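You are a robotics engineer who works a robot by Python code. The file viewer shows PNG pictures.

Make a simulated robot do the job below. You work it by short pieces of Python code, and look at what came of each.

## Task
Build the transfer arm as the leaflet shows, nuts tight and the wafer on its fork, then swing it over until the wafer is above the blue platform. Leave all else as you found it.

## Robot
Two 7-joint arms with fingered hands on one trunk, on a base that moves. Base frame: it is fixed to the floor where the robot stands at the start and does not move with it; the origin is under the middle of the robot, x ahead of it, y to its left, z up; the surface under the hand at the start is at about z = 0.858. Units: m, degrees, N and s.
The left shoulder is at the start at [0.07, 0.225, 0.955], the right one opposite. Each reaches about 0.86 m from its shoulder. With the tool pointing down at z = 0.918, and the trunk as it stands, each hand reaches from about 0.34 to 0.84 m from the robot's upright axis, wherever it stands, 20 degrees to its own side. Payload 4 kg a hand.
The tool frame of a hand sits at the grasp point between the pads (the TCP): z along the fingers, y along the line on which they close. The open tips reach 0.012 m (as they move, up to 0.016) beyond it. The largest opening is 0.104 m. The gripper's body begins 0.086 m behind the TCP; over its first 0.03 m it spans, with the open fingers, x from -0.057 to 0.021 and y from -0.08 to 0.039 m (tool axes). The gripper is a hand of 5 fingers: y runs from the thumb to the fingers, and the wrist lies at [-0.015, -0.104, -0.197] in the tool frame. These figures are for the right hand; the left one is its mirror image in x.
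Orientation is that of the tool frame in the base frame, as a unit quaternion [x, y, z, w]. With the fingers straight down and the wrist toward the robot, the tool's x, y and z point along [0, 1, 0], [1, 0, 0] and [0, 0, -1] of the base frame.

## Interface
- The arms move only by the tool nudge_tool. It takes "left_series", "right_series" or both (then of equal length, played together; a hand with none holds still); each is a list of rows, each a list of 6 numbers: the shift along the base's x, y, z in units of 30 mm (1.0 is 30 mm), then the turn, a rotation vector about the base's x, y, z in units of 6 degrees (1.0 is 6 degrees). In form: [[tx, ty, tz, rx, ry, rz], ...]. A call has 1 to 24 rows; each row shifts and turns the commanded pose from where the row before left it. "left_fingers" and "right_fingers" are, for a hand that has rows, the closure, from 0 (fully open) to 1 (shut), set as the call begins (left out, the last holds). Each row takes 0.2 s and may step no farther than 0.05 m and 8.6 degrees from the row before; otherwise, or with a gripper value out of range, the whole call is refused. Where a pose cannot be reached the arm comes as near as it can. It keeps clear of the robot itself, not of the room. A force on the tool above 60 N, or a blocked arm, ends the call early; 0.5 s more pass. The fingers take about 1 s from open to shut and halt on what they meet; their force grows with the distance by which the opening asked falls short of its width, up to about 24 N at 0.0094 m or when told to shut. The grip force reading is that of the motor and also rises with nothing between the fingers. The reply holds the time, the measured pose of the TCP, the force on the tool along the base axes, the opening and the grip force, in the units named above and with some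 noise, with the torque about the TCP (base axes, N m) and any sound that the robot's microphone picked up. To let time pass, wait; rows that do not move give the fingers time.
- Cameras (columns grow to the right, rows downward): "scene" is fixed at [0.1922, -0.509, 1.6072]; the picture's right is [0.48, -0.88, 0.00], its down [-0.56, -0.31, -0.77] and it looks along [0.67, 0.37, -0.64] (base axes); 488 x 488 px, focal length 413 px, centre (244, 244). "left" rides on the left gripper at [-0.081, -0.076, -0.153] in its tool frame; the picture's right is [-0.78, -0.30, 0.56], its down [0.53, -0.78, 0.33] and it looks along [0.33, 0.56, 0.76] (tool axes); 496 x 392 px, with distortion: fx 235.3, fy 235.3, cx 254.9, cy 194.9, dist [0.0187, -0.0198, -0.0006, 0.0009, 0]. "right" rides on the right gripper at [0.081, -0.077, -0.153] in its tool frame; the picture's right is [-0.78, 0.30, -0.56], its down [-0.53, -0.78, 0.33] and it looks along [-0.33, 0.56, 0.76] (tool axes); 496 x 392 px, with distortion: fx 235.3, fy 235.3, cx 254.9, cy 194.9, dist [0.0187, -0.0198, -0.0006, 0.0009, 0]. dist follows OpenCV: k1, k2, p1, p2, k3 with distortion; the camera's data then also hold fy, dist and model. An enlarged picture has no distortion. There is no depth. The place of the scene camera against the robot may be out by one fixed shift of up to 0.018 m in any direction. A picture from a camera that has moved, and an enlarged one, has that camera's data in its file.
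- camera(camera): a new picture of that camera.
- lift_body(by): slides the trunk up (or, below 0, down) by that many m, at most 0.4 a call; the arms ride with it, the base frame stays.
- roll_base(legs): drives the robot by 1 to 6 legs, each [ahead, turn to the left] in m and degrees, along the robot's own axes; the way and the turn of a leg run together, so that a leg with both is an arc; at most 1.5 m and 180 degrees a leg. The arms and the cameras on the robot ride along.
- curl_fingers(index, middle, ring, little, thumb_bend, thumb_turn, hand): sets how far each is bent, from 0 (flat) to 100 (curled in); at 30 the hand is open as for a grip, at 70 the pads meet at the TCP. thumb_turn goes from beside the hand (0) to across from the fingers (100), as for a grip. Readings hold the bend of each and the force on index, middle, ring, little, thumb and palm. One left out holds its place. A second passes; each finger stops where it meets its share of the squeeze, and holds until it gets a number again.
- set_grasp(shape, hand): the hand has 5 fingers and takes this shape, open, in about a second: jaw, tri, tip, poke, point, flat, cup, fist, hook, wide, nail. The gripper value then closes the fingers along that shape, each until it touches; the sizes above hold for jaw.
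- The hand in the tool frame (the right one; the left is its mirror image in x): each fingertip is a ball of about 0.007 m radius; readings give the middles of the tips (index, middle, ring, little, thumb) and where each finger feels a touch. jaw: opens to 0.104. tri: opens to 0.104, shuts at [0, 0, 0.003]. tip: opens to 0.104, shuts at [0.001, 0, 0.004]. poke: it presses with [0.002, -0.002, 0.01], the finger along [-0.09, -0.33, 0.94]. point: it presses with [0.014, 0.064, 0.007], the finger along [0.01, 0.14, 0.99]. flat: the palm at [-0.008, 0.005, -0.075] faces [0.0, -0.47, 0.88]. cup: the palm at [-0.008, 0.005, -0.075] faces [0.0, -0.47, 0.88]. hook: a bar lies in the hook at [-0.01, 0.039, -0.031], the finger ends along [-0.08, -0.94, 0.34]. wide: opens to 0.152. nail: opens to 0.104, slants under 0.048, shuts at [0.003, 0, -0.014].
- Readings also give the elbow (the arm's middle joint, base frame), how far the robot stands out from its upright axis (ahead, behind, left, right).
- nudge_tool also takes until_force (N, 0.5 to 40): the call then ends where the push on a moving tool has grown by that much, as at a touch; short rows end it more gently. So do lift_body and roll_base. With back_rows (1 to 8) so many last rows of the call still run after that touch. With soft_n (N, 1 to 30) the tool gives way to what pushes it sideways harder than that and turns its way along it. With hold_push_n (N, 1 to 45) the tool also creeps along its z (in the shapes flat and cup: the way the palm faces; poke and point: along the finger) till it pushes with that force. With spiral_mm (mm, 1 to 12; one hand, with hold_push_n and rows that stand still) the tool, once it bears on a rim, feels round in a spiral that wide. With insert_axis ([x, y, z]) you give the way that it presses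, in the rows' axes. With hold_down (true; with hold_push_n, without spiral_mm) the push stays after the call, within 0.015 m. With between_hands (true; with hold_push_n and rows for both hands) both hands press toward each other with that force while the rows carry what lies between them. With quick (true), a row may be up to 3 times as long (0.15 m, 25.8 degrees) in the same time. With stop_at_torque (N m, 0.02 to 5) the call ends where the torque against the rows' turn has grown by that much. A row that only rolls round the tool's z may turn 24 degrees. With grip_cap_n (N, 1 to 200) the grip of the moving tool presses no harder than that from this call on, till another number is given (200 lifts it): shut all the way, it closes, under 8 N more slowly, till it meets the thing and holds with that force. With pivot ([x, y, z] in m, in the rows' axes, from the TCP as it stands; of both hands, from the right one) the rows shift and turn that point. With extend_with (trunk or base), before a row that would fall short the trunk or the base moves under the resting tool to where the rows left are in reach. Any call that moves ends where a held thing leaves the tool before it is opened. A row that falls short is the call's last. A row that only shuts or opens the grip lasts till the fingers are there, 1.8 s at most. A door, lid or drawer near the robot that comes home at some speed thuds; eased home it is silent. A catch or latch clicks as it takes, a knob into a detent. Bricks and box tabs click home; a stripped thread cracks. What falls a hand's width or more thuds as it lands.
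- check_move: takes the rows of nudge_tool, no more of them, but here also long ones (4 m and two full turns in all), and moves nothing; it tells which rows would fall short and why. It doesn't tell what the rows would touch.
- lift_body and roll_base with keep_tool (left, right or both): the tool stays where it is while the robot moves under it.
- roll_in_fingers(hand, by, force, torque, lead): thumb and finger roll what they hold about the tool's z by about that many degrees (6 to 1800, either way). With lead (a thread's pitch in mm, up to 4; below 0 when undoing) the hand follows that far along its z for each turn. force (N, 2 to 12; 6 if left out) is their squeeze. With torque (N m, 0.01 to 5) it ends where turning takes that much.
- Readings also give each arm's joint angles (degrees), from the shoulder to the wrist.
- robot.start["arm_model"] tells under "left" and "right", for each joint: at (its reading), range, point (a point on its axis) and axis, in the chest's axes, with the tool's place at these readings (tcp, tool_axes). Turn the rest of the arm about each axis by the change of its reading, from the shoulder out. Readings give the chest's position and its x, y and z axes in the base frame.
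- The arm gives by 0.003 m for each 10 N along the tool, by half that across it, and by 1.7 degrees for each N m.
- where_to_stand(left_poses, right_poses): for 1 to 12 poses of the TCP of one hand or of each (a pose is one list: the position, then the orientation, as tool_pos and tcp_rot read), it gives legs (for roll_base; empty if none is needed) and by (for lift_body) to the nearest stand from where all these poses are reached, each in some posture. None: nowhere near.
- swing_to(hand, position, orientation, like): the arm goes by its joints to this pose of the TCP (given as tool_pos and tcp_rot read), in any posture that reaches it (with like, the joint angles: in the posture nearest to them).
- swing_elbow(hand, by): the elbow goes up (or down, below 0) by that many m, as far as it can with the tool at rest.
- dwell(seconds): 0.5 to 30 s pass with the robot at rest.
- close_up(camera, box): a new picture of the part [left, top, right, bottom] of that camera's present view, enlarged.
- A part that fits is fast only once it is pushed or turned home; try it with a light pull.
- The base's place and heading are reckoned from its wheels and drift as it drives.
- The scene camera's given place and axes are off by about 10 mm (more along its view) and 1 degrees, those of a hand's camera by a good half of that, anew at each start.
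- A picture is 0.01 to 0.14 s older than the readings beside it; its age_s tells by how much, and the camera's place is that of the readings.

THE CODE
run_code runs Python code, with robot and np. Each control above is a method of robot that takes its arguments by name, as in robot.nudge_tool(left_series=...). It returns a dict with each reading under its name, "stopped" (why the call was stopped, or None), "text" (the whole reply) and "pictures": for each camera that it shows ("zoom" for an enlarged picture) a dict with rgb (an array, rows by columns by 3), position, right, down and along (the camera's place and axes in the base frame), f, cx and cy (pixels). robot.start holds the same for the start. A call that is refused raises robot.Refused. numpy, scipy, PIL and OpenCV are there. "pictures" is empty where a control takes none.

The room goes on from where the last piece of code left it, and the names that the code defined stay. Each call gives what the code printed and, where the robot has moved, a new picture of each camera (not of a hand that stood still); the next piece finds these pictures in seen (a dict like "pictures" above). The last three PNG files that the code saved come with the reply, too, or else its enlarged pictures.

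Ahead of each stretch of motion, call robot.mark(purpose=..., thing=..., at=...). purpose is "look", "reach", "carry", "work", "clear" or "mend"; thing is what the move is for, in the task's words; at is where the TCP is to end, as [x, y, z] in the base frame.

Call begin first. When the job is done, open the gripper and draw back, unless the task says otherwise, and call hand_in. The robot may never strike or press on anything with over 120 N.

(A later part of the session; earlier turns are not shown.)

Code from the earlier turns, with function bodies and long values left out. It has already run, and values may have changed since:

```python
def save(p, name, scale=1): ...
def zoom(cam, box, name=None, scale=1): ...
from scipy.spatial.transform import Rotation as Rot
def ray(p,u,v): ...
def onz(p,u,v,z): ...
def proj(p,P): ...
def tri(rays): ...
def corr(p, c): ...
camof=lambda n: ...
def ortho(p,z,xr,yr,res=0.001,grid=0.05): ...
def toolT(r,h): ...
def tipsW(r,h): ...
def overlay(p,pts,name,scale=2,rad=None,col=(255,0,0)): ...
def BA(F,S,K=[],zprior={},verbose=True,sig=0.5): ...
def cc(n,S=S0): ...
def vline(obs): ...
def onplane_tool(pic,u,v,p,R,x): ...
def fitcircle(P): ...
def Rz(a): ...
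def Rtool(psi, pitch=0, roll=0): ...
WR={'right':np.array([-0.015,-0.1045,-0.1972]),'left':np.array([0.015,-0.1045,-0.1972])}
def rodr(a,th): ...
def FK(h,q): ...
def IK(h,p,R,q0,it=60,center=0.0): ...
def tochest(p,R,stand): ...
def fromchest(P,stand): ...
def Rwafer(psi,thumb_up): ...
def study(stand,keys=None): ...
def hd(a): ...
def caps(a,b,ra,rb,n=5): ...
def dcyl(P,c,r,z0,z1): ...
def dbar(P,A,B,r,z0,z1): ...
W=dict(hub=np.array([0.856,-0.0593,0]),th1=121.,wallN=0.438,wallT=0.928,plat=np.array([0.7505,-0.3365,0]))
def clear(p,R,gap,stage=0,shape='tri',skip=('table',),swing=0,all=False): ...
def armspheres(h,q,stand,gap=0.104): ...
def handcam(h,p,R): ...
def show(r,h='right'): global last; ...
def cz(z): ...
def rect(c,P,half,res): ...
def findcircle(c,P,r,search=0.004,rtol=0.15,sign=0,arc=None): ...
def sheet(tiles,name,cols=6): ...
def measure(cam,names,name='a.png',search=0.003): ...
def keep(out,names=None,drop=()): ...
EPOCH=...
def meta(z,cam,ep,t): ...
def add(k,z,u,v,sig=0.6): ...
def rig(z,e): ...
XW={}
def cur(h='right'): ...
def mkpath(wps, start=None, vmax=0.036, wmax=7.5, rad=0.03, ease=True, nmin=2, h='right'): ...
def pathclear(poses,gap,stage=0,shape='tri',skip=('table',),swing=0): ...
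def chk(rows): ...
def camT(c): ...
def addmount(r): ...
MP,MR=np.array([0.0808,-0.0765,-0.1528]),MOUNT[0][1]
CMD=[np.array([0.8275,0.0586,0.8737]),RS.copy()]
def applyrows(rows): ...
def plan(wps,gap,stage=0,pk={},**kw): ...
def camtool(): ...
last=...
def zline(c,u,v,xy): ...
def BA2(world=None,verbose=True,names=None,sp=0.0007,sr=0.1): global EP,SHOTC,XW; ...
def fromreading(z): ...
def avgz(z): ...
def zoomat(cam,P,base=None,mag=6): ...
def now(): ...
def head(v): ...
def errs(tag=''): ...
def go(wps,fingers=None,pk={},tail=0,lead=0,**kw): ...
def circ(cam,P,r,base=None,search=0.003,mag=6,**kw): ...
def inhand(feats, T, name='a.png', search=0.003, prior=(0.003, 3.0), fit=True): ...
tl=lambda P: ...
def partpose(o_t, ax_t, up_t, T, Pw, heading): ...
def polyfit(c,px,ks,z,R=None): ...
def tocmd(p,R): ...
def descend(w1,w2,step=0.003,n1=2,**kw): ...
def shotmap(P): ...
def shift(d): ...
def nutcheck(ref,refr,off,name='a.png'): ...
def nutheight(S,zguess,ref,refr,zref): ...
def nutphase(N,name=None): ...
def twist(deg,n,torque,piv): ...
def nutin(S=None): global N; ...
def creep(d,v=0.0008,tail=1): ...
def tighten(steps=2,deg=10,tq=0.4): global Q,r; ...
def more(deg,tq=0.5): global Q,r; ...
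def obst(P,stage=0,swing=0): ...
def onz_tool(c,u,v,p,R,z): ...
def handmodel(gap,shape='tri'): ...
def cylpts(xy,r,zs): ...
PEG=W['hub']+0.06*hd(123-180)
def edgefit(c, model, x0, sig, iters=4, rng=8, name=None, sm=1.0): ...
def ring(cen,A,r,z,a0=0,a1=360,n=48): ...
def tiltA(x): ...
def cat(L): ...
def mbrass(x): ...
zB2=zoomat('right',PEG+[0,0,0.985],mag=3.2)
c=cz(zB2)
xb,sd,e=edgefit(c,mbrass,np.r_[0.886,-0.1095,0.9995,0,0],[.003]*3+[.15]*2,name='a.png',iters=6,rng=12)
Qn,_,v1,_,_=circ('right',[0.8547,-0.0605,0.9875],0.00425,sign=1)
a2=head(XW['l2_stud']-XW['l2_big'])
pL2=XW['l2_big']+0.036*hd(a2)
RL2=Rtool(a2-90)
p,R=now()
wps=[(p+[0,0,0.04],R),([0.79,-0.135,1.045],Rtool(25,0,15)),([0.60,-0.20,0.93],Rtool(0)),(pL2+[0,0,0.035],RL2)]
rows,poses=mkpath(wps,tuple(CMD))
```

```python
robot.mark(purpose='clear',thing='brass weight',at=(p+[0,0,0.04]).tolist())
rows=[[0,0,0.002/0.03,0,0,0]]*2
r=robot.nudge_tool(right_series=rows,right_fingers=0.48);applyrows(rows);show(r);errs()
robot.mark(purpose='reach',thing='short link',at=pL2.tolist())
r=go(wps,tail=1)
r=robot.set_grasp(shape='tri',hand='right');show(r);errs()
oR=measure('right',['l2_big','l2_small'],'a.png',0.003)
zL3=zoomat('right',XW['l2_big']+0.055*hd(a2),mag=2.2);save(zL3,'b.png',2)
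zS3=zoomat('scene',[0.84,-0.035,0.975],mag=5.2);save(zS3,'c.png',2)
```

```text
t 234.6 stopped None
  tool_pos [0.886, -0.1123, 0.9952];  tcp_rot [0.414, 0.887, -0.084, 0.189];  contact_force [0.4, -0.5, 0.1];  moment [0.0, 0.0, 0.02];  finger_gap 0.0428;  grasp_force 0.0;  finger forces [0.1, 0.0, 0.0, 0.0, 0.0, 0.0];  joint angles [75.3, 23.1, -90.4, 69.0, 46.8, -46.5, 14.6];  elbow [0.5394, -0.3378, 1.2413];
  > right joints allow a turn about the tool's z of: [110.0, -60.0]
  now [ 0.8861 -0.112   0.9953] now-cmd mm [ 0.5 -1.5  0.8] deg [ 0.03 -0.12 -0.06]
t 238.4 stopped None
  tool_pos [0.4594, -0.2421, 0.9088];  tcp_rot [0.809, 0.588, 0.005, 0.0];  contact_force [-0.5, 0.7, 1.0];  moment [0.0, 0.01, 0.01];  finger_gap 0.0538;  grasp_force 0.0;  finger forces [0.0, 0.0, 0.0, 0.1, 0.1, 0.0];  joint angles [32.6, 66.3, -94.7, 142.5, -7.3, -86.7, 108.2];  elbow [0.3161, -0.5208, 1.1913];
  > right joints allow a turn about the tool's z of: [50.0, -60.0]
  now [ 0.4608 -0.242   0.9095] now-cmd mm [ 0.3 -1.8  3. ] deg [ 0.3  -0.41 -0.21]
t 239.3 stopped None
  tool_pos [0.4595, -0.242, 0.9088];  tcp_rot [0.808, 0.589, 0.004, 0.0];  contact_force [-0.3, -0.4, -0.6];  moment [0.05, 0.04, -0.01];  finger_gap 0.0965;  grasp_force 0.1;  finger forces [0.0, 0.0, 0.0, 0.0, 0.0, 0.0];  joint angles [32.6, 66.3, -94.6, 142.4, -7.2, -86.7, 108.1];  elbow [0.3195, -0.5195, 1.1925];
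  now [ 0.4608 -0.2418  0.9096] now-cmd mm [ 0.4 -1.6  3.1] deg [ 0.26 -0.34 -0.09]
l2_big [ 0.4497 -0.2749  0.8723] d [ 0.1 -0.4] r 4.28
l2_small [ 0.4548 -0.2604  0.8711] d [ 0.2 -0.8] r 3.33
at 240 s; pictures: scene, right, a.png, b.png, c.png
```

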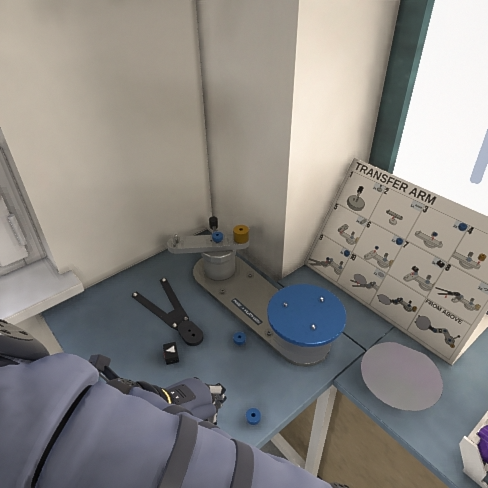

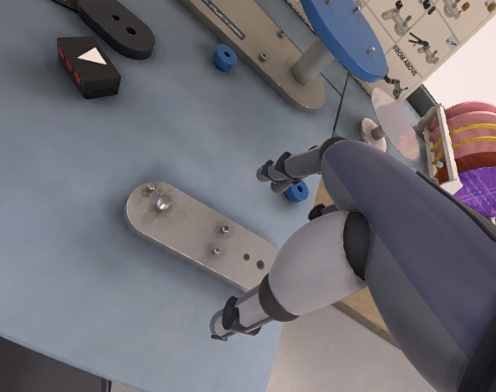

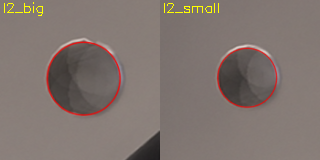

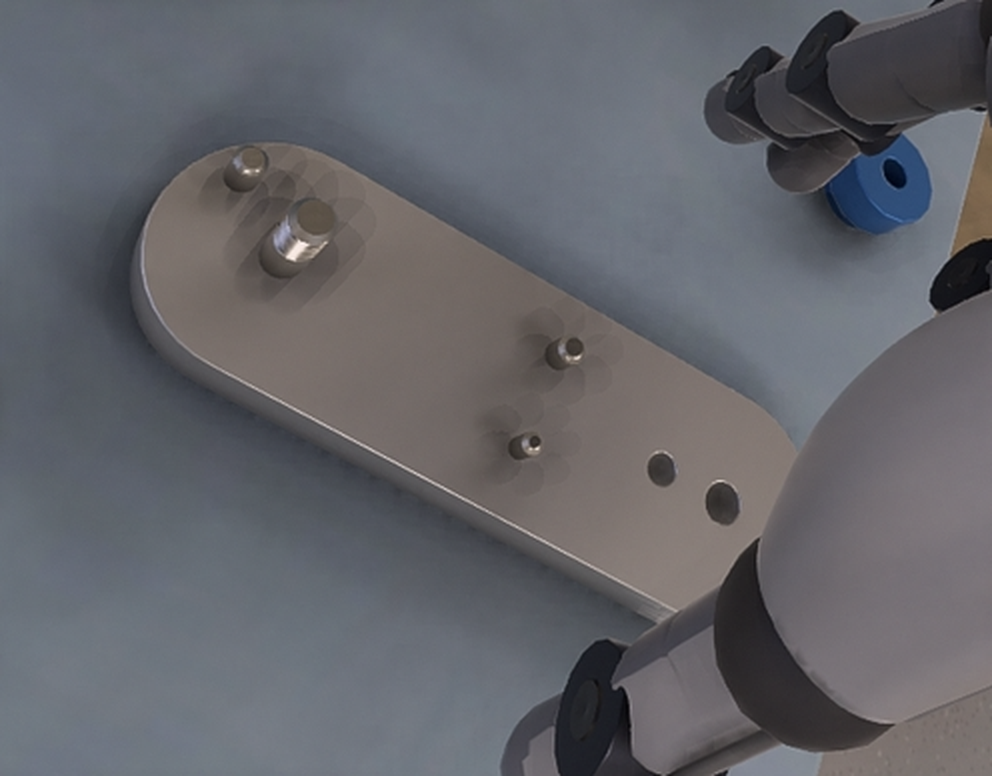

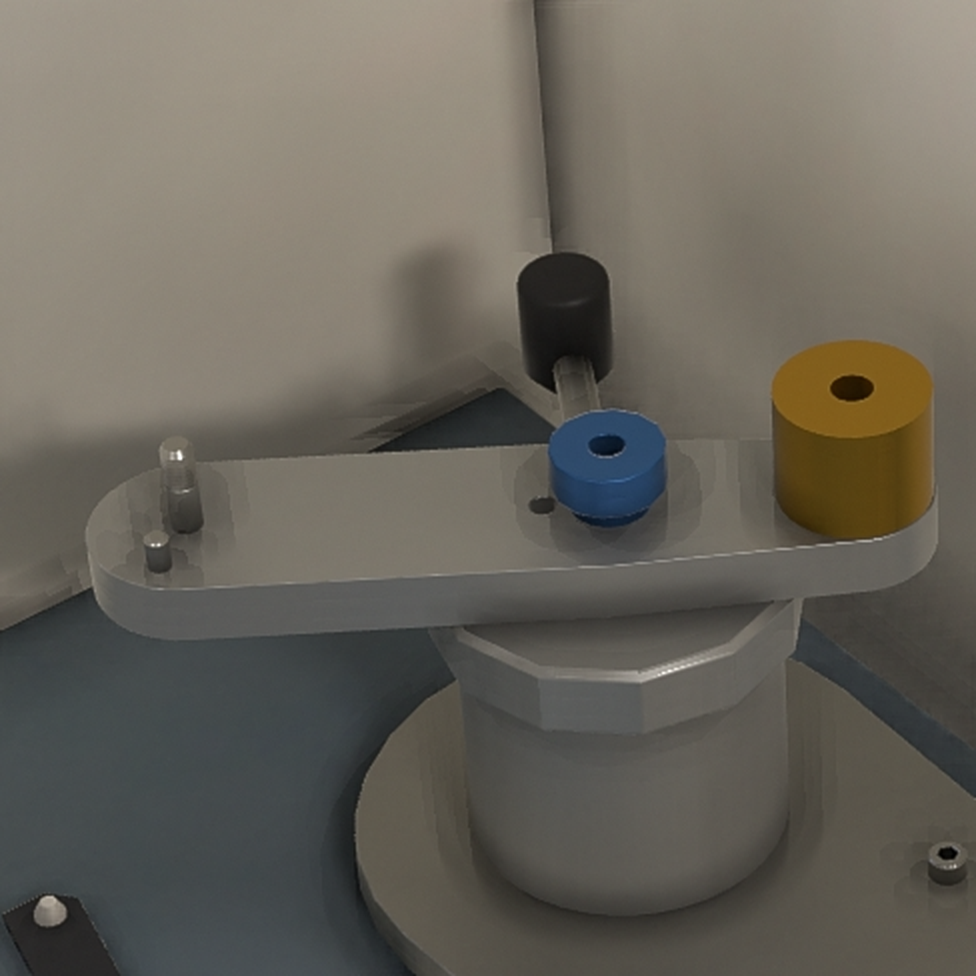

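```python
keep(oR)
add('l2_stud',zL3,315,216);add('l2_pin',zL3,252,159);add('l2_spA',zL3,574,347);add('l2_spB',zL3,535,441)
o2=measure('right',['nutA','nutC','screw3','fk_big','fk_small'],'c.png',0.003)
zW2=zoom('right',[345,70,475,200]);zW2.update(cam='right',epoch=EPOCH,t=last['time_s']);zW2=avgz(zW2);save(zW2,'a.png',2)
zSe2=zoomat('right',[0.585,-0.105,0.88],mag=5);save(zSe2,'b.png',2)
```

```text
nutA [ 0.685  -0.215   0.8759] d [-0.3 -0.5] r 4.13
nutC [ 0.5404 -0.3247  0.8762] d [-0.1 -0.1] r 4.23
screw3 [ 0.7259 -0.2671  0.8773] d [-0.3 -0.3] r 2.40
fk_big [ 0.6447 -0.1201  0.8706] d [-0.1 -0.5] r 4.11
fk_small [ 0.6509 -0.1054  0.8706] d [-0.1 -0.5] r 3.10
at 240 s; pictures: c.png, a.png, b.png
```

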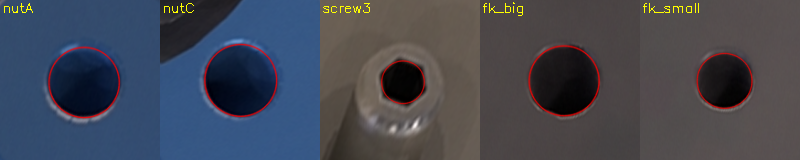

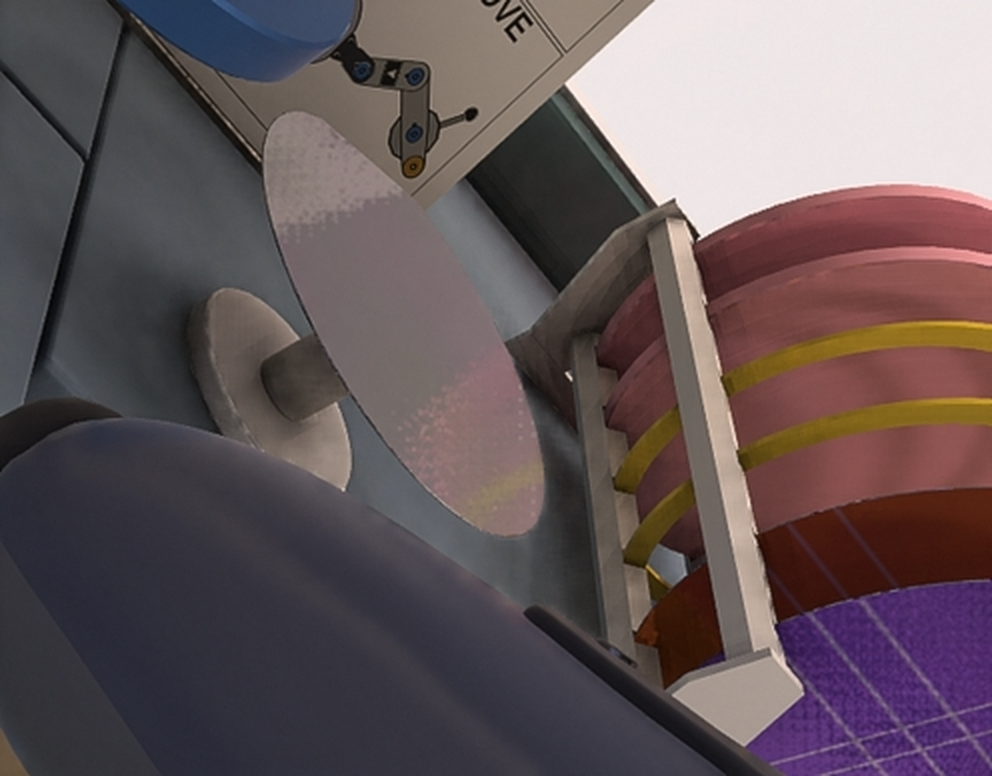

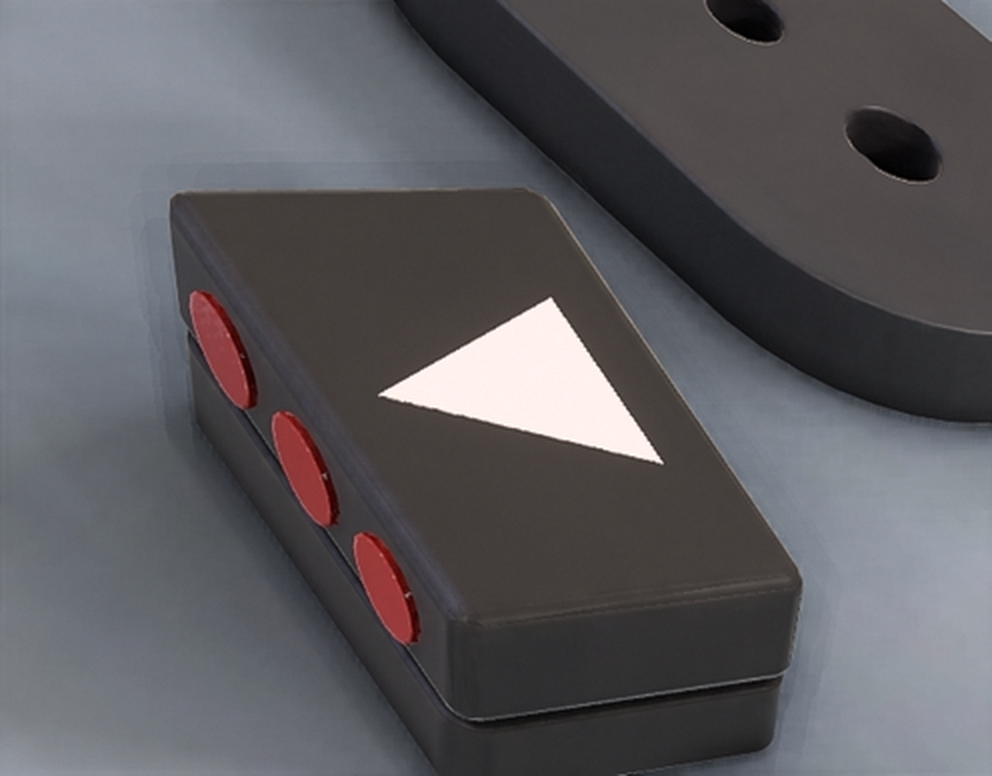

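```python
keep(o2)
for k,(u,v) in zip(['s2_tip','s2_a','s2_b'],[(377,396),(551,297),(664,464)]): add(k,zSe2,u,v)
BA2(names=['l2_big','l2_small','l2_stud','l2_pin','l2_spA','l2_spB','s2_tip','s2_a','s2_b','fk_big','nutA','nutC'],sp=0.0005)
a2=head(XW['l2_stud']-XW['l2_big']);print(a2,head(XW['l2_small']-XW['l2_big']),head(XW['l2_pin']-XW['l2_stud'])-a2)
zt=0.872
G2={'big':(XW['l2_big']*[1,1,0]+[0,0,zt],0.00425,dict(sign=1)),'small':(XW['l2_small']*[1,1,0]+[0,0,zt],0.00325,dict(sign=1)),'stud':(XW['l2_stud']-[0,0,0.001],0.004,dict(rtol=0.08)),
    'pin':(XW['l2_pin']-[0,0,0.0011],0.003,dict(rtol=0.08)),'spA':(XW['l2_spA']-[0,0,0.001],0.0025,dict(rtol=0.1)),'spB':(XW['l2_spB']-[0,0,0.001],0.002,dict(rtol=0.1))}
G2w={};tiles=[]
for k,(P,rr,kw) in G2.items():
    Q,r_,vis,_,_=circ('right',P,rr,search=0.002,**kw);G2w[k]=Q;tiles.append(vis);print(k,Q,Rz(-a2)@(Q-G2w['big']),round(r_*1000,2))
sheet(tiles,'a.png')
pL2=G2w['big']+0.036*hd(a2);pL2[2]=0.8712;RL2=Rtool(a2-90)
r=go([(pL2+[-0.0002,0.001,-0.0008],RL2)],fingers=0.38,pk=dict(vmax=0.014),until_force=6)
```

```text
cost 43.9
scene [-2.3  2.   3.6] [ 0.63 -0.48  0.51] +- [1.6 1.3 1. ] [0.08 0.09 0.08]
left [-5.1  2.4  7.2] [0.   0.31 0.42] +- [0.8 0.8 0.8] [0.11 0.1  0.09]
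right [ 1.5  1.4 12.5] [-0.53  0.12 -0.08] +- [0.5 0.4 0.7] [0.07 0.08 0.07]
('right', 36.1) [-0.4 -0.1 -0.3] [ 0.   -0.09  0.01]
('right', 46.6) [ 0.4 -0.3 -0.1] [-0.01  0.   -0.03]
('right', 53.2) [0.  0.  0.5] [0.01 0.02 0.03]
('right', 205.0) [-0.1  0.1 -0.2] [-0.07 -0.02 -0.04]
('right', 239.3) [-0.1  0.  -0.2] [ 0.02 -0.01 -0.01]
fk_big     [ 0.6448 -0.1197  0.8706] [0.4 0.3 0.9] [0.4, 0.3, 0.2, 0.9, 0.3, 0.1, 0.1]
l2_big     [ 0.4495 -0.2744  0.8729] [0.4 0.5 1.1] [0.2, 0.1, 0.2]
l2_pin     [ 0.4928 -0.1697  0.8813] [0.5 0.4 1.2] [0.3, 0.4, 0.4]
l2_small   [ 0.4544 -0.2591  0.873 ] [0.4 0.5 1.2] [0.2, 0.9, 0.3]
l2_spA     [ 0.473  -0.2331  0.8812] [0.5 0.5 1.4] [0.8, 0.9, 0.8]
l2_spB     [ 0.454  -0.2272  0.881 ] [0.4 0.5 1.3] [0.4, 0.8, 0.1]
l2_stud    [ 0.4799 -0.1791  0.895 ] [0.5 0.4 1.3] [2.1, 0.8, 0.8]
nutA       [ 0.6854 -0.2146  0.8758] [0.4 0.4 0.9] [0.1, 0.1, 0.6, 0.5, 0.8, 0.2, 0.9]
nutC       [ 0.5407 -0.3248  0.8761] [0.5 0.5 1. ] [0.5, 0.2, 0.2, 0.4]
s2_a       [ 0.5946 -0.1044  0.8809] [0.5 0.4 1. ] [0.3, 0.2]
s2_b       [ 0.5827 -0.1158  0.8813] [0.5 0.4 1. ] [0.2, 0.2]
s2_tip     [ 0.5765 -0.0979  0.8811] [0.5 0.4 1. ] [0.1, 0.1]
72.30649727267897 72.29912421508166 -36.15222224319035
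big [ 0.4497 -0.2751  0.872 ] [0. 0. 0.] 4.29
small [ 0.4546 -0.2598  0.872 ] [ 0.0161 -0.      0.    ] 3.31
stud [ 0.4796 -0.1791  0.894 ] [0.1006 0.0007 0.022 ] 3.8
pin [ 0.4934 -0.1696  0.8802] [ 0.1138 -0.0096  0.0082] 2.76
spA [ 0.4724 -0.2339  0.8802] [ 0.0462 -0.0091  0.0082] 2.37
spB [ 0.4534 -0.2273  0.88  ] [0.0467 0.011  0.008 ] 1.85
t 241.5 stopped None
  tool_pos [0.4615, -0.2405, 0.8712];  tcp_rot [0.808, 0.589, 0.004, 0.0];  contact_force [-0.2, -0.6, 0.0];  moment [-0.02, 0.0, 0.01];  finger_gap 0.0646;  grasp_force 0.0;  finger forces [0.1, 0.0, 0.0, 0.0, 0.0, 0.0];  joint angles [31.0, 63.4, -97.0, 135.6, -10.6, -83.2, 110.8];  elbow [0.3201, -0.5134, 1.1793];
  > right joints allow a turn about the tool's z of: [60.0, -70.0]
  now [ 0.4614 -0.2405  0.8716] now-cmd mm [ 1.  -0.6  1.2] deg [ 0.3  -0.33 -0.13]
at 241 s; pictures: scene, right, a.png
```

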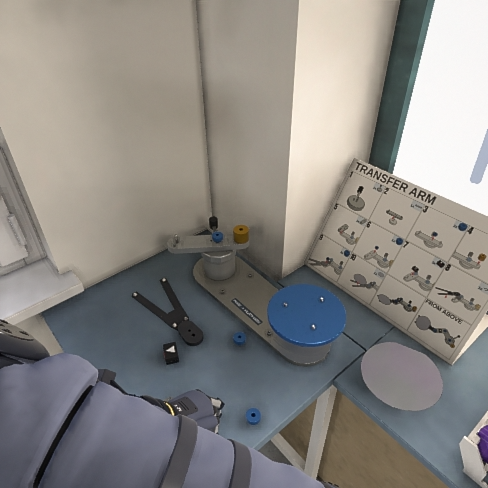

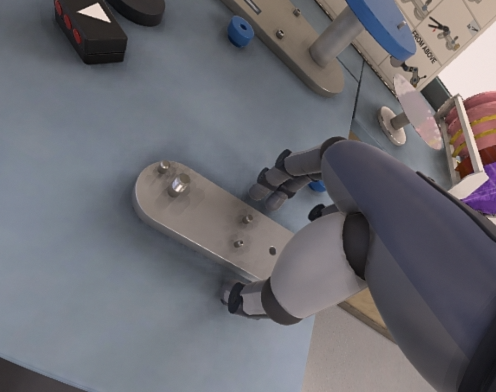

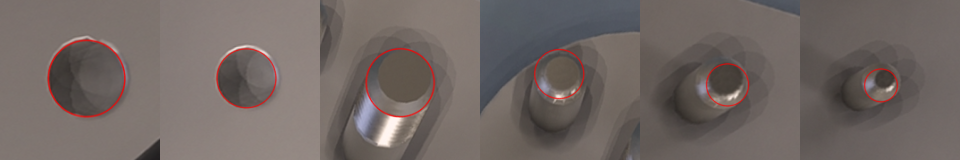

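```python
r=robot.nudge_tool(right_series=[[0]*6]*7,right_fingers=1.0,grip_cap_n=200);show(r);print(r['right_fingertips']);errs()
def seg(a,b,n):
    a=np.array(a,float);b=np.array(b,float);return np.linspace(a,b,n),np.tile((b-a)/np.linalg.norm(b-a),(n,1))
Z3=np.zeros(3);I3=np.eye(3)
M2=cat([seg([0.045,0.024,0],[0.1,0.024,0],14),ring(np.array([0.1,0,0]),I3,0.024,0,-90,90,30),seg([0.06,-0.024,0],[0.1,-0.024,0],12),seg([0.05,0.024,-0.0142],[0.1,0.024,-0.0142],12),
        ring(np.array([0.016,0,0]),I3,0.00328,0,n=20),ring(np.array([0.1,0,0]),I3,0.0029,0.0225,n=16)])
def fitpart(M,P,A,mag,name='a.png',sig=(0.002,0.06),rng=8,cen=None,iters=5):
    z=zoomat('right',P+A@(M[0].min(0)+M[0].max(0))/2 if cen is None else cen,mag=mag);c=cz(z)
    def model(x):
        B=Rot.from_rotvec(x[3:]).as_matrix()@A;return P+x[:3]+M[0]@B.T,M[1]@B.T
    x,sd,e=edgefit(c,model,np.zeros(6),[sig[0]]*3+[sig[1]]*3,iters=iters,rng=rng,name=name)
    P2=P+x[:3];A2=Rot.from_rotvec(x[3:]).as_matrix()@A
    cp,cR=camT(z);Rt=cR@MR.T;pt=cp-Rt@MP
    print('part at',P2,'heading %.2f'%head(A2[:,0]),'up',np.round(np.degrees(A2[:2,2]),2),'sd',np.round(sd[:3]*1000,2),np.round(np.degrees(sd[3:]),2),'err %.2f'%e)
    return Rt.T@(P2-pt),Rt.T@A2
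pg,Rg=now()
ref2=fitpart(M2,np.array([0.4497,-0.2749,0.8728]),Rz(a2),2.4);print(ref2[0])
```

```text
t 244.1 stopped None
  tool_pos [0.4617, -0.2404, 0.8713];  tcp_rot [0.808, 0.589, 0.004, 0.0];  contact_force [0.6, -0.3, 0.4];  moment [0.05, -0.02, -0.02];  finger_gap 0.0365;  grasp_force 24.2;  finger forces [11.3, 11.6, 0.0, 0.0, 22.4, 0.0];  joint angles [31.0, 63.4, -96.9, 135.6, -10.5, -83.1, 110.8];  elbow [0.3218, -0.5155, 1.1835];
  > right joints allow a turn about the tool's z of: [60.0, -70.0]
[[0.0076, 0.0261, 0.0037], [-0.0099, 0.0262, 0.0043], [-0.0244, -0.005, -0.0651], [-0.037, -0.0062, -0.0693], [-0.0001, -0.0299, 0.0033]]
  now [ 0.4616 -0.2403  0.8718] now-cmd mm [ 1.2 -0.5  1.4] deg [ 0.33 -0.32 -0.13]
part at [ 0.4493 -0.2743  0.8721] heading 69.94 up [3.76 3.25] sd [0.11 0.1  0.21] [0.22 0.25 0.11] err 0.35
[-0.0361 -0.0013 -0.0005]
at 244 s; pictures: scene, right, a.png
```

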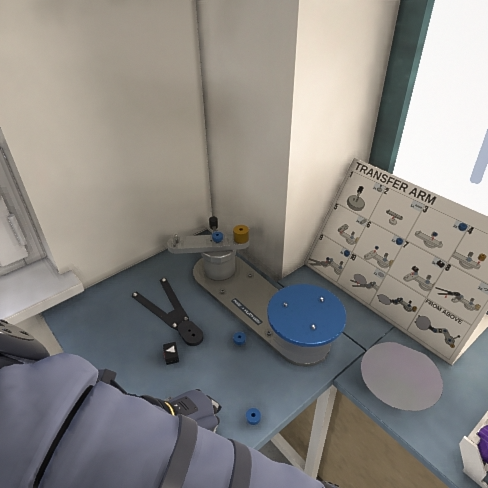

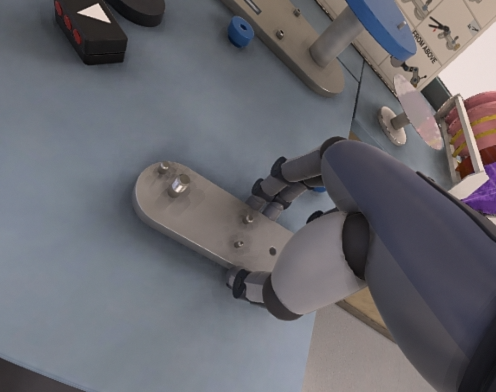

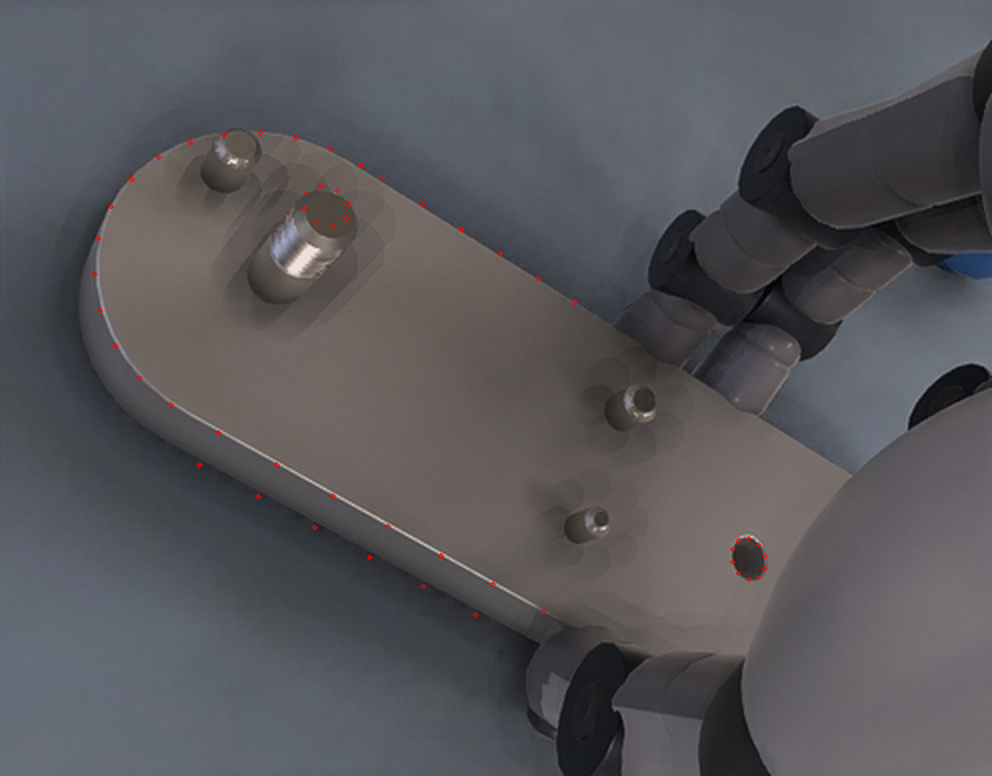

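```python
def mk2(hw,L,hs,th):
    return cat([seg([0.045,hw,0],[L,hw,0],14),ring(np.array([L,0,0]),I3,hw,0,-90,90,30),seg([0.06,-hw,0],[L,-hw,0],12),seg([0.05,hw,-th],[L,hw,-th],10),
        ring(np.array([0.016,0,0]),I3,0.00328,0,n=24),ring(np.array([L,0,0]),I3,0.0029,hs,n=24),ring(np.array([0.046,-0.01,0]),I3,0.0015,0.0083,n=8),ring(np.array([0.046,0.01,0]),I3,0.001,0.0083,n=8)])
z=zoomat('right',np.array([0.468,-0.215,0.873]),mag=2.4);c=cz(z)
def model(x):
    M=mk2(*x[3:]);B=Rz(a2+np.degrees(x[2]));return np.array([0.4497+x[0],-0.2749+x[1],0.8728])+M[0]@B.T,M[1]@B.T
x,sd,e=edgefit(c,model,[0,0,0,0.023,0.1,0.0225,0.013],[.002,.002,.03,.002,.001,.002,.002],iters=6,rng=7,name='a.png');print(x,sd,e,a2+np.degrees(x[2]))
M2=mk2(*x[3:]);Pw=np.array([0.4497+x[0],-0.2749+x[1],0.8728]);Aw=Rz(a2+np.degrees(x[2]))
true2=(Rg.T@(Pw-pg),Rg.T@Aw)
ref2=fitpart(M2,Pw,Aw,2.4,name='b.png');print(ref2[0],true2[0])
```

```text
[-0.0004  0.0019 -0.0014  0.022   0.0996  0.0222  0.0142] [0.0001 0.0001 0.0012 0.     0.0001 0.0001 0.0004] 0.29376338762513426 72.22855089675329
part at [ 0.4493 -0.273   0.873 ] heading 72.13 up [0.05 0.23] sd [0.09 0.05 0.12] [0.11 0.14 0.08] err 0.26
[-0.0348 -0.0017 -0.0015] [-0.0348 -0.0017 -0.0013]
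at 244 s; pictures: a.png, b.png
```

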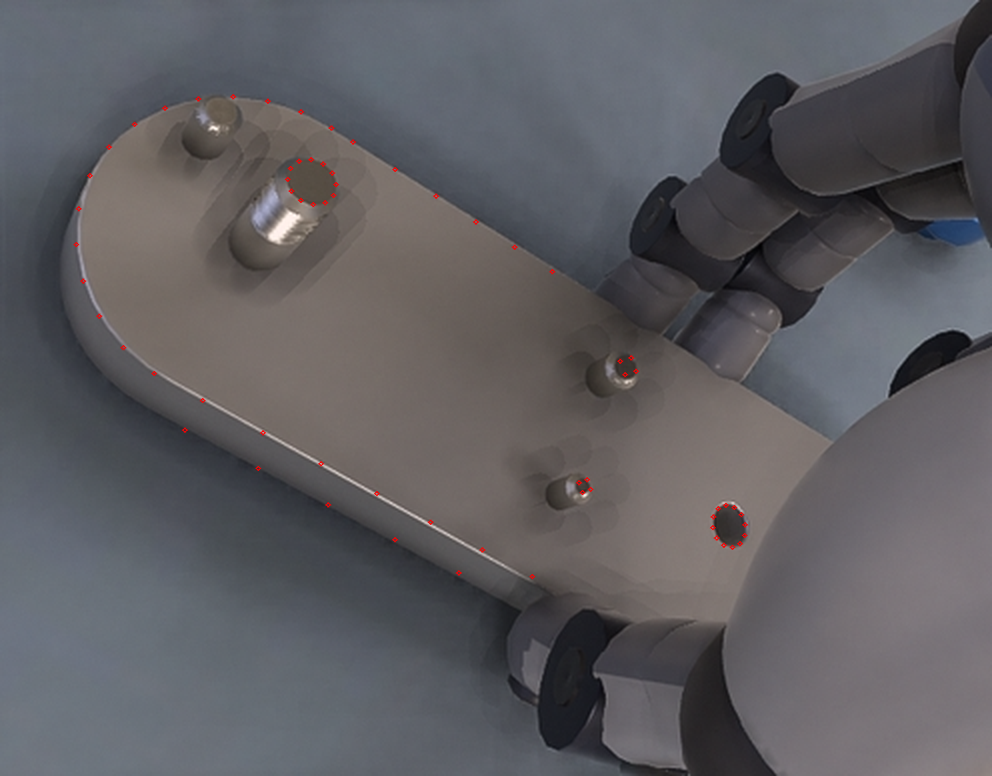

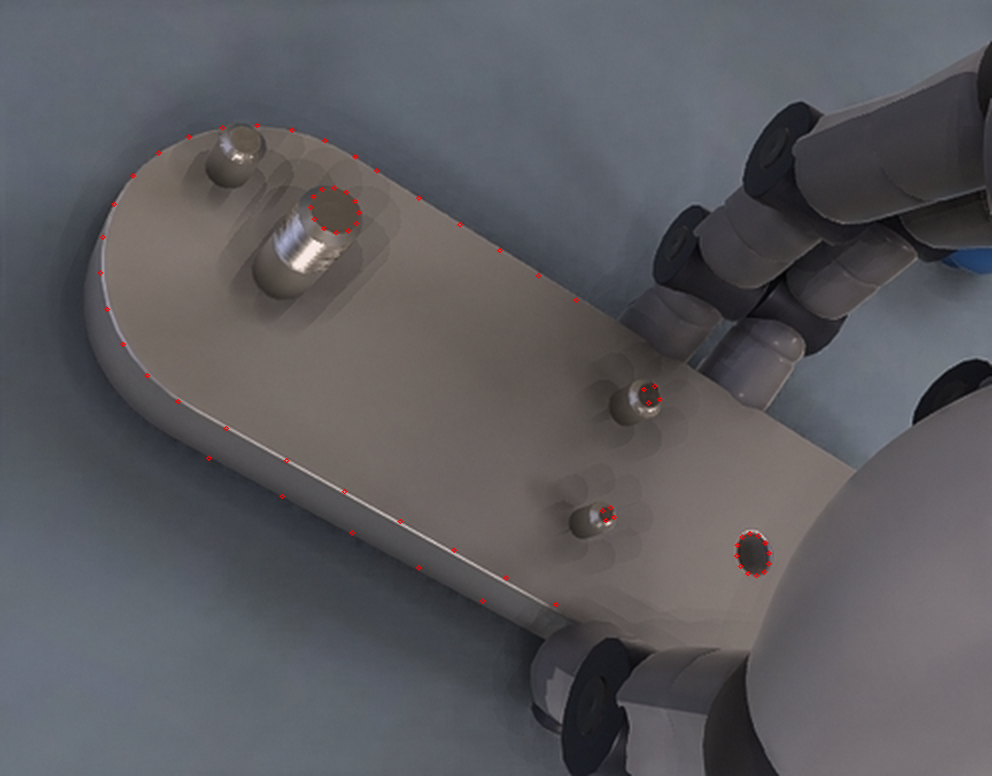

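```python
c=cz(zS3)
Es=onz(c,176/2,446/2,0.9937);Ep=onz(c,156/2,538/2,0.9793);Hn=onz(c,605/2,445/2,0.9875)
print(Es,Ep,head(Ep-Es),np.linalg.norm((Ep-Es)[:2]),Hn,onz(c,185/2,521/2,0.9699),onz(c,159/2,563/2,0.9699))
E=np.array([0.8005,0.0232,0.970]);th2=192.5
def placepose(inh,Pw,heading):
    R=Rz(heading)@inh[1].T;return np.array(Pw)-R@inh[0],R
ph,Rh=placepose(ref2,E+[0,0,0.024+0.009+0.0142],th2)
wps=[(CMD[0]+[0.004,0.002,0.03],CMD[1]),([0.56,-0.17,0.955],Rtool(10)),([0.70,-0.04,1.035],Rtool(75)),(ph+[-0.012,-0.012,0.012],Rtool(97)),(ph,Rh)]
plan(wps,0.044,3,pk=dict(vmax=0.03,wmax=7))
robot.mark(purpose='carry',thing='short link onto the elbow stud',at=(ph-[0,0,0.033]).tolist())
r=go(wps,pk=dict(vmax=0.03,wmax=7),tail=1)
p,R=now();in2=fitpart(M2,p+R@ref2[0],R@ref2[1],2.4,name='a.png',rng=10,iters=6)
```

```text
[0.7997 0.0228 0.9937] [0.7834 0.0188 0.9793] -166.0019039629787 0.016701124850985655 [ 0.8533 -0.0609  0.9875] [0.8008 0.0244 0.9699] [0.7851 0.0205 0.9699]
(0.0332, 'link1', 19, 20) every row is in reach
 20
t 249.3 stopped None
  tool_pos [0.7674, 0.0162, 1.0187];  tcp_rot [-0.106, 0.994, 0.003, -0.008];  contact_force [-0.5, -0.1, -2.5];  moment [0.05, 0.0, 0.05];  finger_gap 0.0363;  grasp_force 24.0;  finger forces [10.8, 11.4, 0.1, 0.1, 22.2, 0.1];  joint angles [75.9, 10.3, -82.6, 50.8, 111.6, -69.9, -70.0];  elbow [0.5563, -0.2677, 1.25];
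  > right joints allow a turn about the tool's z of: [190.0, -20.0]
  now [0.7676 0.0163 1.0188] now-cmd mm [ 1.5 -1.1  2.6] deg [ 0.24  0.19 -0.38]
part at [0.802  0.0216 1.0215] heading -167.81 up [-3.26 -1.15] sd [0.03 0.11 0.13] [0.15 0.1  0.08] err 0.26
at 249 s; pictures: scene, right, a.png
```

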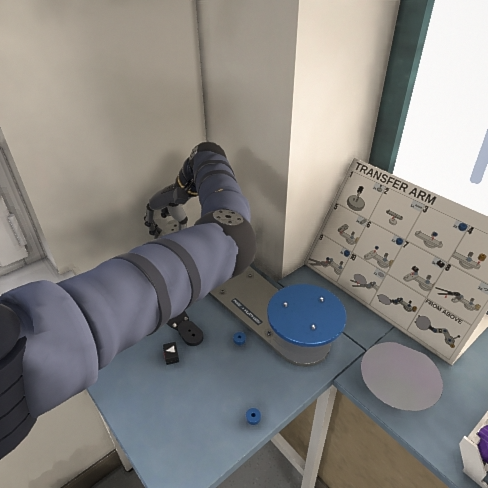

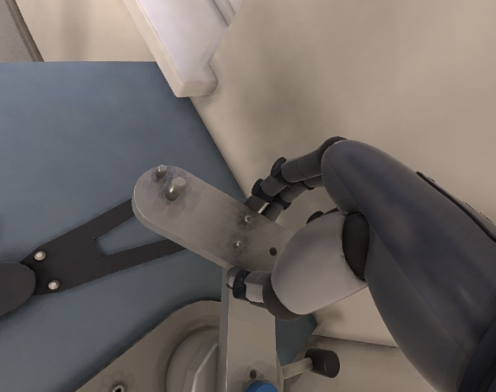

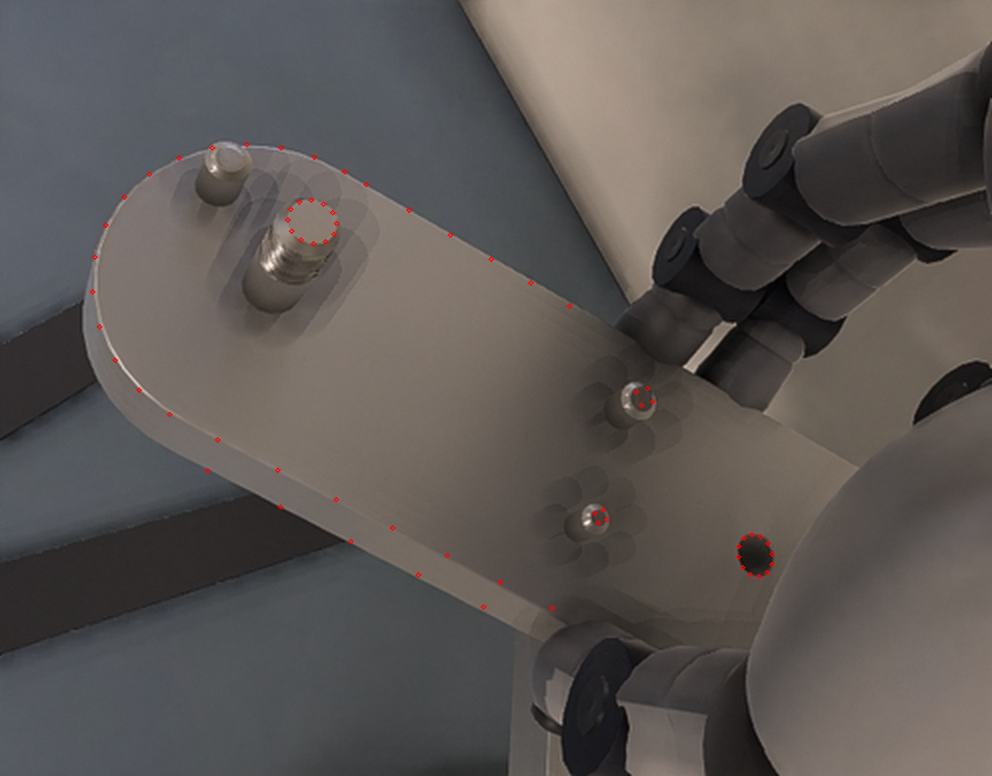

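```python
M1=cat([seg([0.012,0.024,0],[0.058,0.024,0],14),seg([0.012,-0.024,0],[0.05,-0.024,0],12),ring(np.array([0.016,0,0]),I3,0.00325,0,n=24)])
def findE(name='a.png'):
    z=zoomat('right',W['hub']+0.03*hd(123)+[0,0,0.97],mag=3.5);c=cz(z)
    def model(x):
        B=Rz(122.9+np.degrees(x[3]));M=M1[0]*[1,x[4],1];M[26:]=M1[0][26:];return W['hub']+[x[0],x[1],0.9699+x[2]]+M@B.T,M1[1]@B.T
    x,sd,e=edgefit(c,model,[0,0,0,0,1.0],[.002,.002,.0005,np.radians(0.25),0.02],iters=5,rng=7,name=name)
    Eh=W['hub']+[x[0],x[1],0.9699+x[2]]+0.1*hd(122.9+np.degrees(x[3]))
    print('hub off',np.round(x[:3]*1000,2),'th1 %.2f'%(122.9+np.degrees(x[3])),'w',x[4],'E',Eh,'err',round(e,2));return Eh
Eh=findE()
o2=measure('right',['screw1'],'b.png',0.003)
for k in('fk_baseL','fk_baseR'):
    Q,r_,vis,_,_=circ('right',XW[k],0.0015,search=0.003,rtol=0.3);print(k,Q,Q-XW[k],r_)
```

```text
hub off [-0.04 -0.2  -0.05] th1 122.78 w 0.994993165844187 E [0.8005 0.0234 0.9698] err 0.26
fk_baseL [ 0.6538 -0.0587  0.8678] [0.002  0.0024 0.    ] 0.001051696649712644
fk_baseR [ 0.6814 -0.0704  0.867 ] [0.0012 0.0028 0.    ] 0.00113047507562678
at 249 s; pictures: a.png
```

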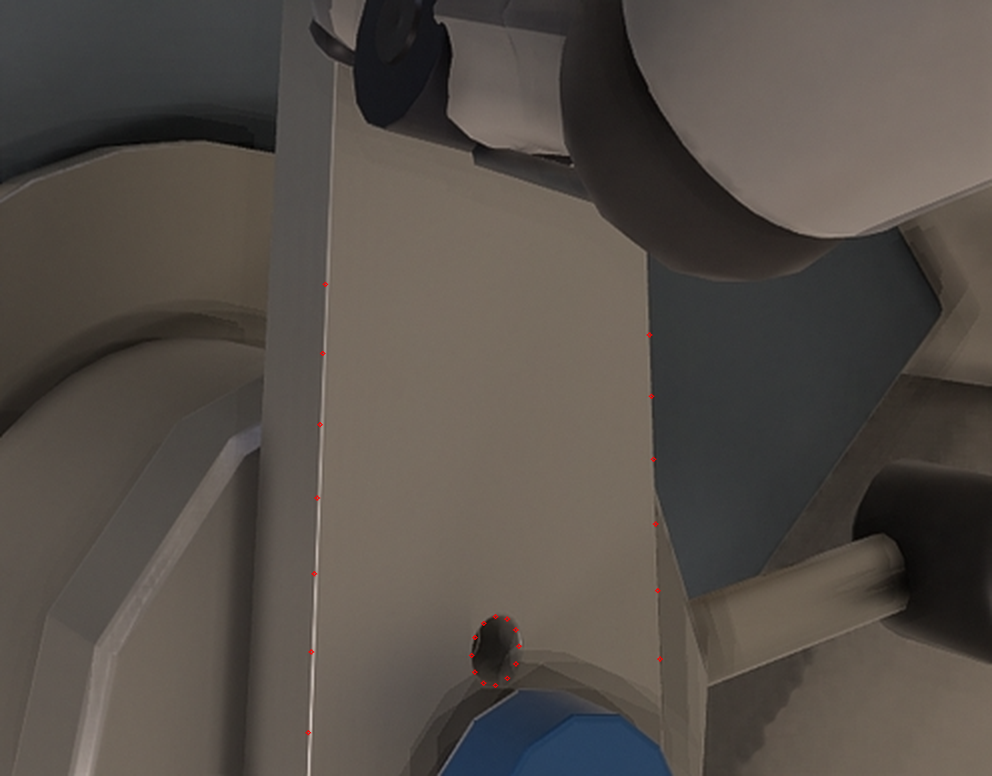

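```python
th2=192.6
w1=tocmd(*placepose(in2,np.r_[Eh[:2],0.994+0.003+0.0142],th2))
r=go([w1],pk=dict(vmax=0.003,wmax=1.0,ease=True),tail=1)
p,R=now();in2=fitpart(M2,p+R@in2[0],R@in2[1],2.4,name='b.png',rng=6)
Eh=findE()
hb=p+R@in2[0]-0.0142*(R@in2[1])[:,2];print('hole bottom',hb,'need',np.round((Eh-hb)[:2]*1000,2))
```

```text
t 250.6 stopped None
  tool_pos [0.7659, 0.0161, 1.0088];  tcp_rot [-0.112, 0.993, -0.003, -0.038];  contact_force [-0.7, -0.9, -2.3];  moment [0.05, -0.03, 0.01];  finger_gap 0.0363;  grasp_force 23.9;  finger forces [10.8, 11.4, 0.0, 0.0, 22.2, 0.0];  joint angles [75.5, 6.8, -82.4, 43.8, 112.7, -74.0, -72.2];  elbow [0.556, -0.2472, 1.2465];
  > right joints allow a turn about the tool's z of: [180.0, -10.0]
  now [0.7662 0.0159 1.0094] now-cmd mm [ 1.6 -2.9  1.5] deg [ 0.28  0.27 -0.08]
part at [0.8007 0.0215 1.01  ] heading -167.24 up [ 0.02 -0.21] sd [0.04 0.13 0.14] [0.15 0.1  0.09] err 0.26
hub off [ 0.59 -0.62  0.01] th1 122.86 w 0.9951167596096698 E [0.801  0.0229 0.9699] err 0.23
hole bottom [0.8007 0.0215 0.9958] need [0.37 1.36]
at 251 s; pictures: scene, right, b.png, a.png
```

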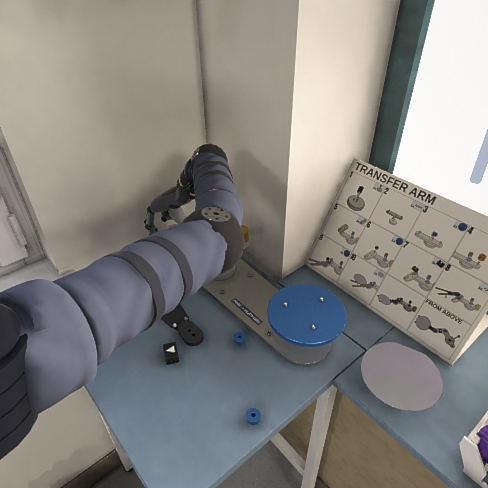

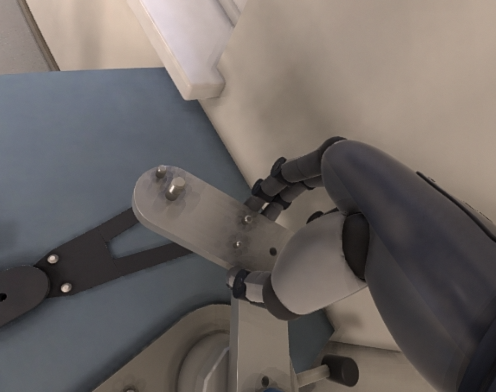

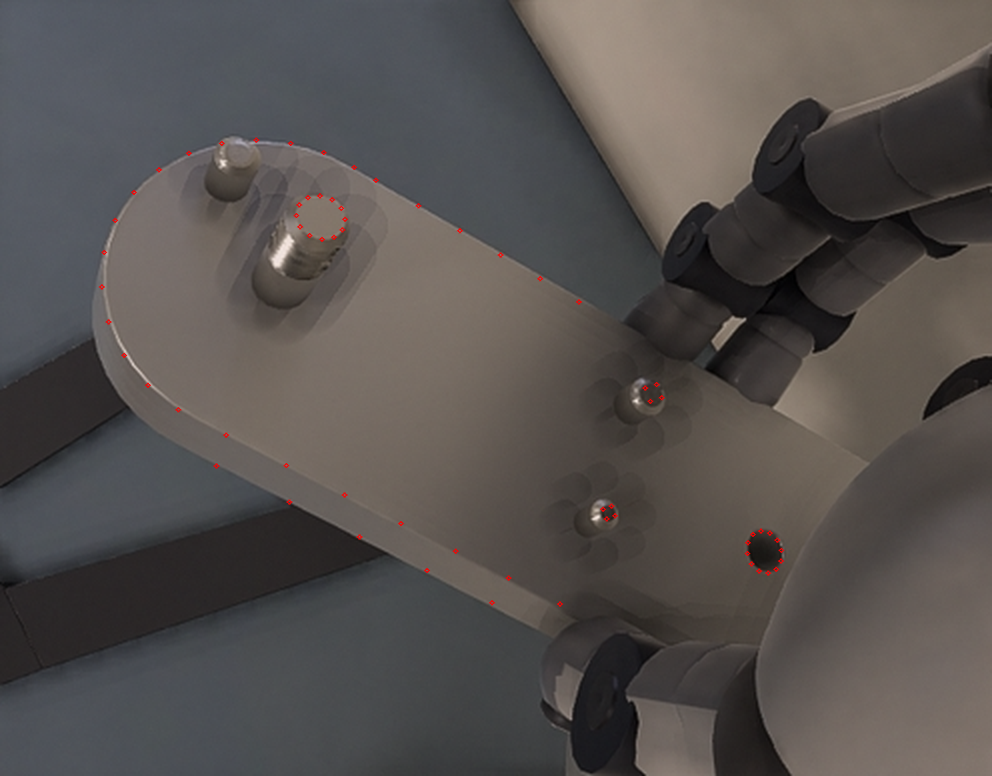

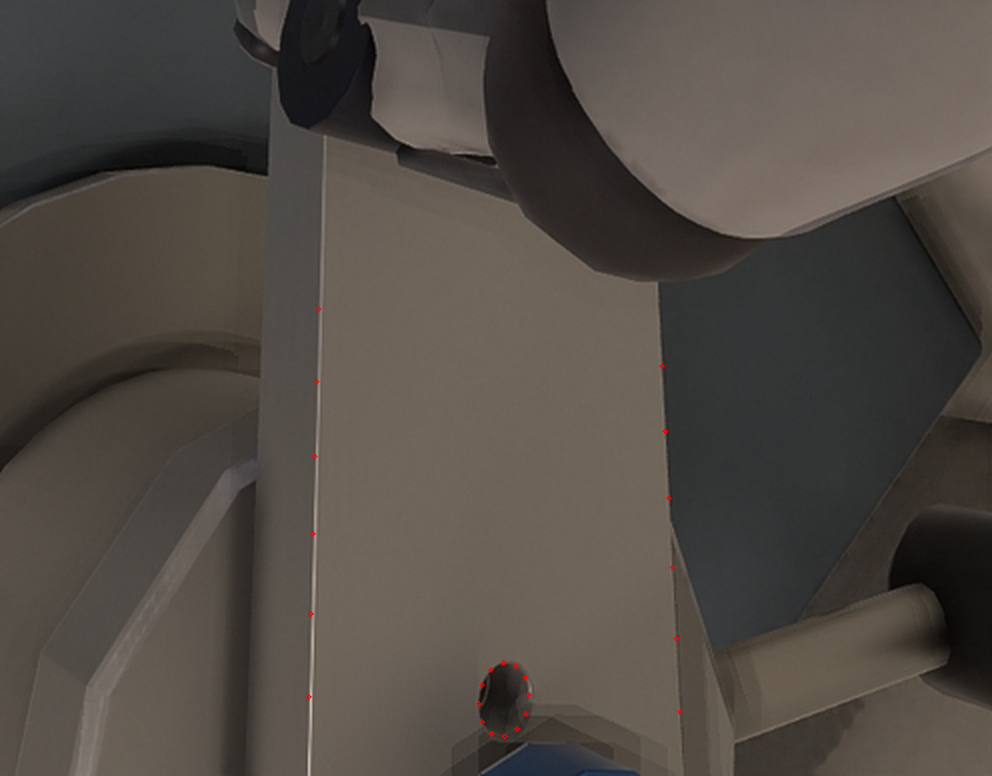

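```python
d=(Eh-hb)*[1,1,0]
r=descend(shift(d+[0,0,-0.0003]),shift(d+[0,0,-0.030]),step=0.0016,n1=3,until_force=3.5)
p,R=now();in2=fitpart(M2,p+R@in2[0],R@in2[1],2.4,name='b.png',rng=10,iters=6)
Eh=findE()
```

```text
t 254.3 stopped stopped in row 16 (right hand): the force on the tool changed by as much as was asked; the commanded pose now lies on the row's line, as far along as the tool got
  tool_pos [0.7659, 0.0182, 0.9918];  tcp_rot [-0.111, 0.993, -0.003, -0.037];  contact_force [3.2, -1.1, -0.8];  moment [-0.03, -0.05, -0.02];  finger_gap 0.0351;  grasp_force 23.8;  finger forces [11.0, 10.6, 0.0, 0.0, 23.2, 0.0];  joint angles [73.9, 5.9, -82.2, 42.2, 111.8, -73.1, -73.6];  elbow [0.5575, -0.2423, 1.2344];
  > right joints allow a turn about the tool's z of: [180.0, -10.0]
  > stopped in row 16 (right hand): the force on the tool changed by as much as was asked; the commanded pose now lies on the row's line, as far along as the tool got
  now [0.7657 0.0178 0.9925] now-cmd mm [0. 0. 0.] deg [0. 0. 0.]
part at [0.8003 0.0226 0.9955] heading -168.07 up [-3.95 -1.12] sd [0.04 0.13 0.16] [0.16 0.11 0.09] err 0.35
hub off [ 0.41 -0.19  0.01] th1 123.04 w 0.9943590732093363 E [0.8006 0.0231 0.9699] err 0.15
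at 254 s; pictures: scene, right, b.png, a.png
```

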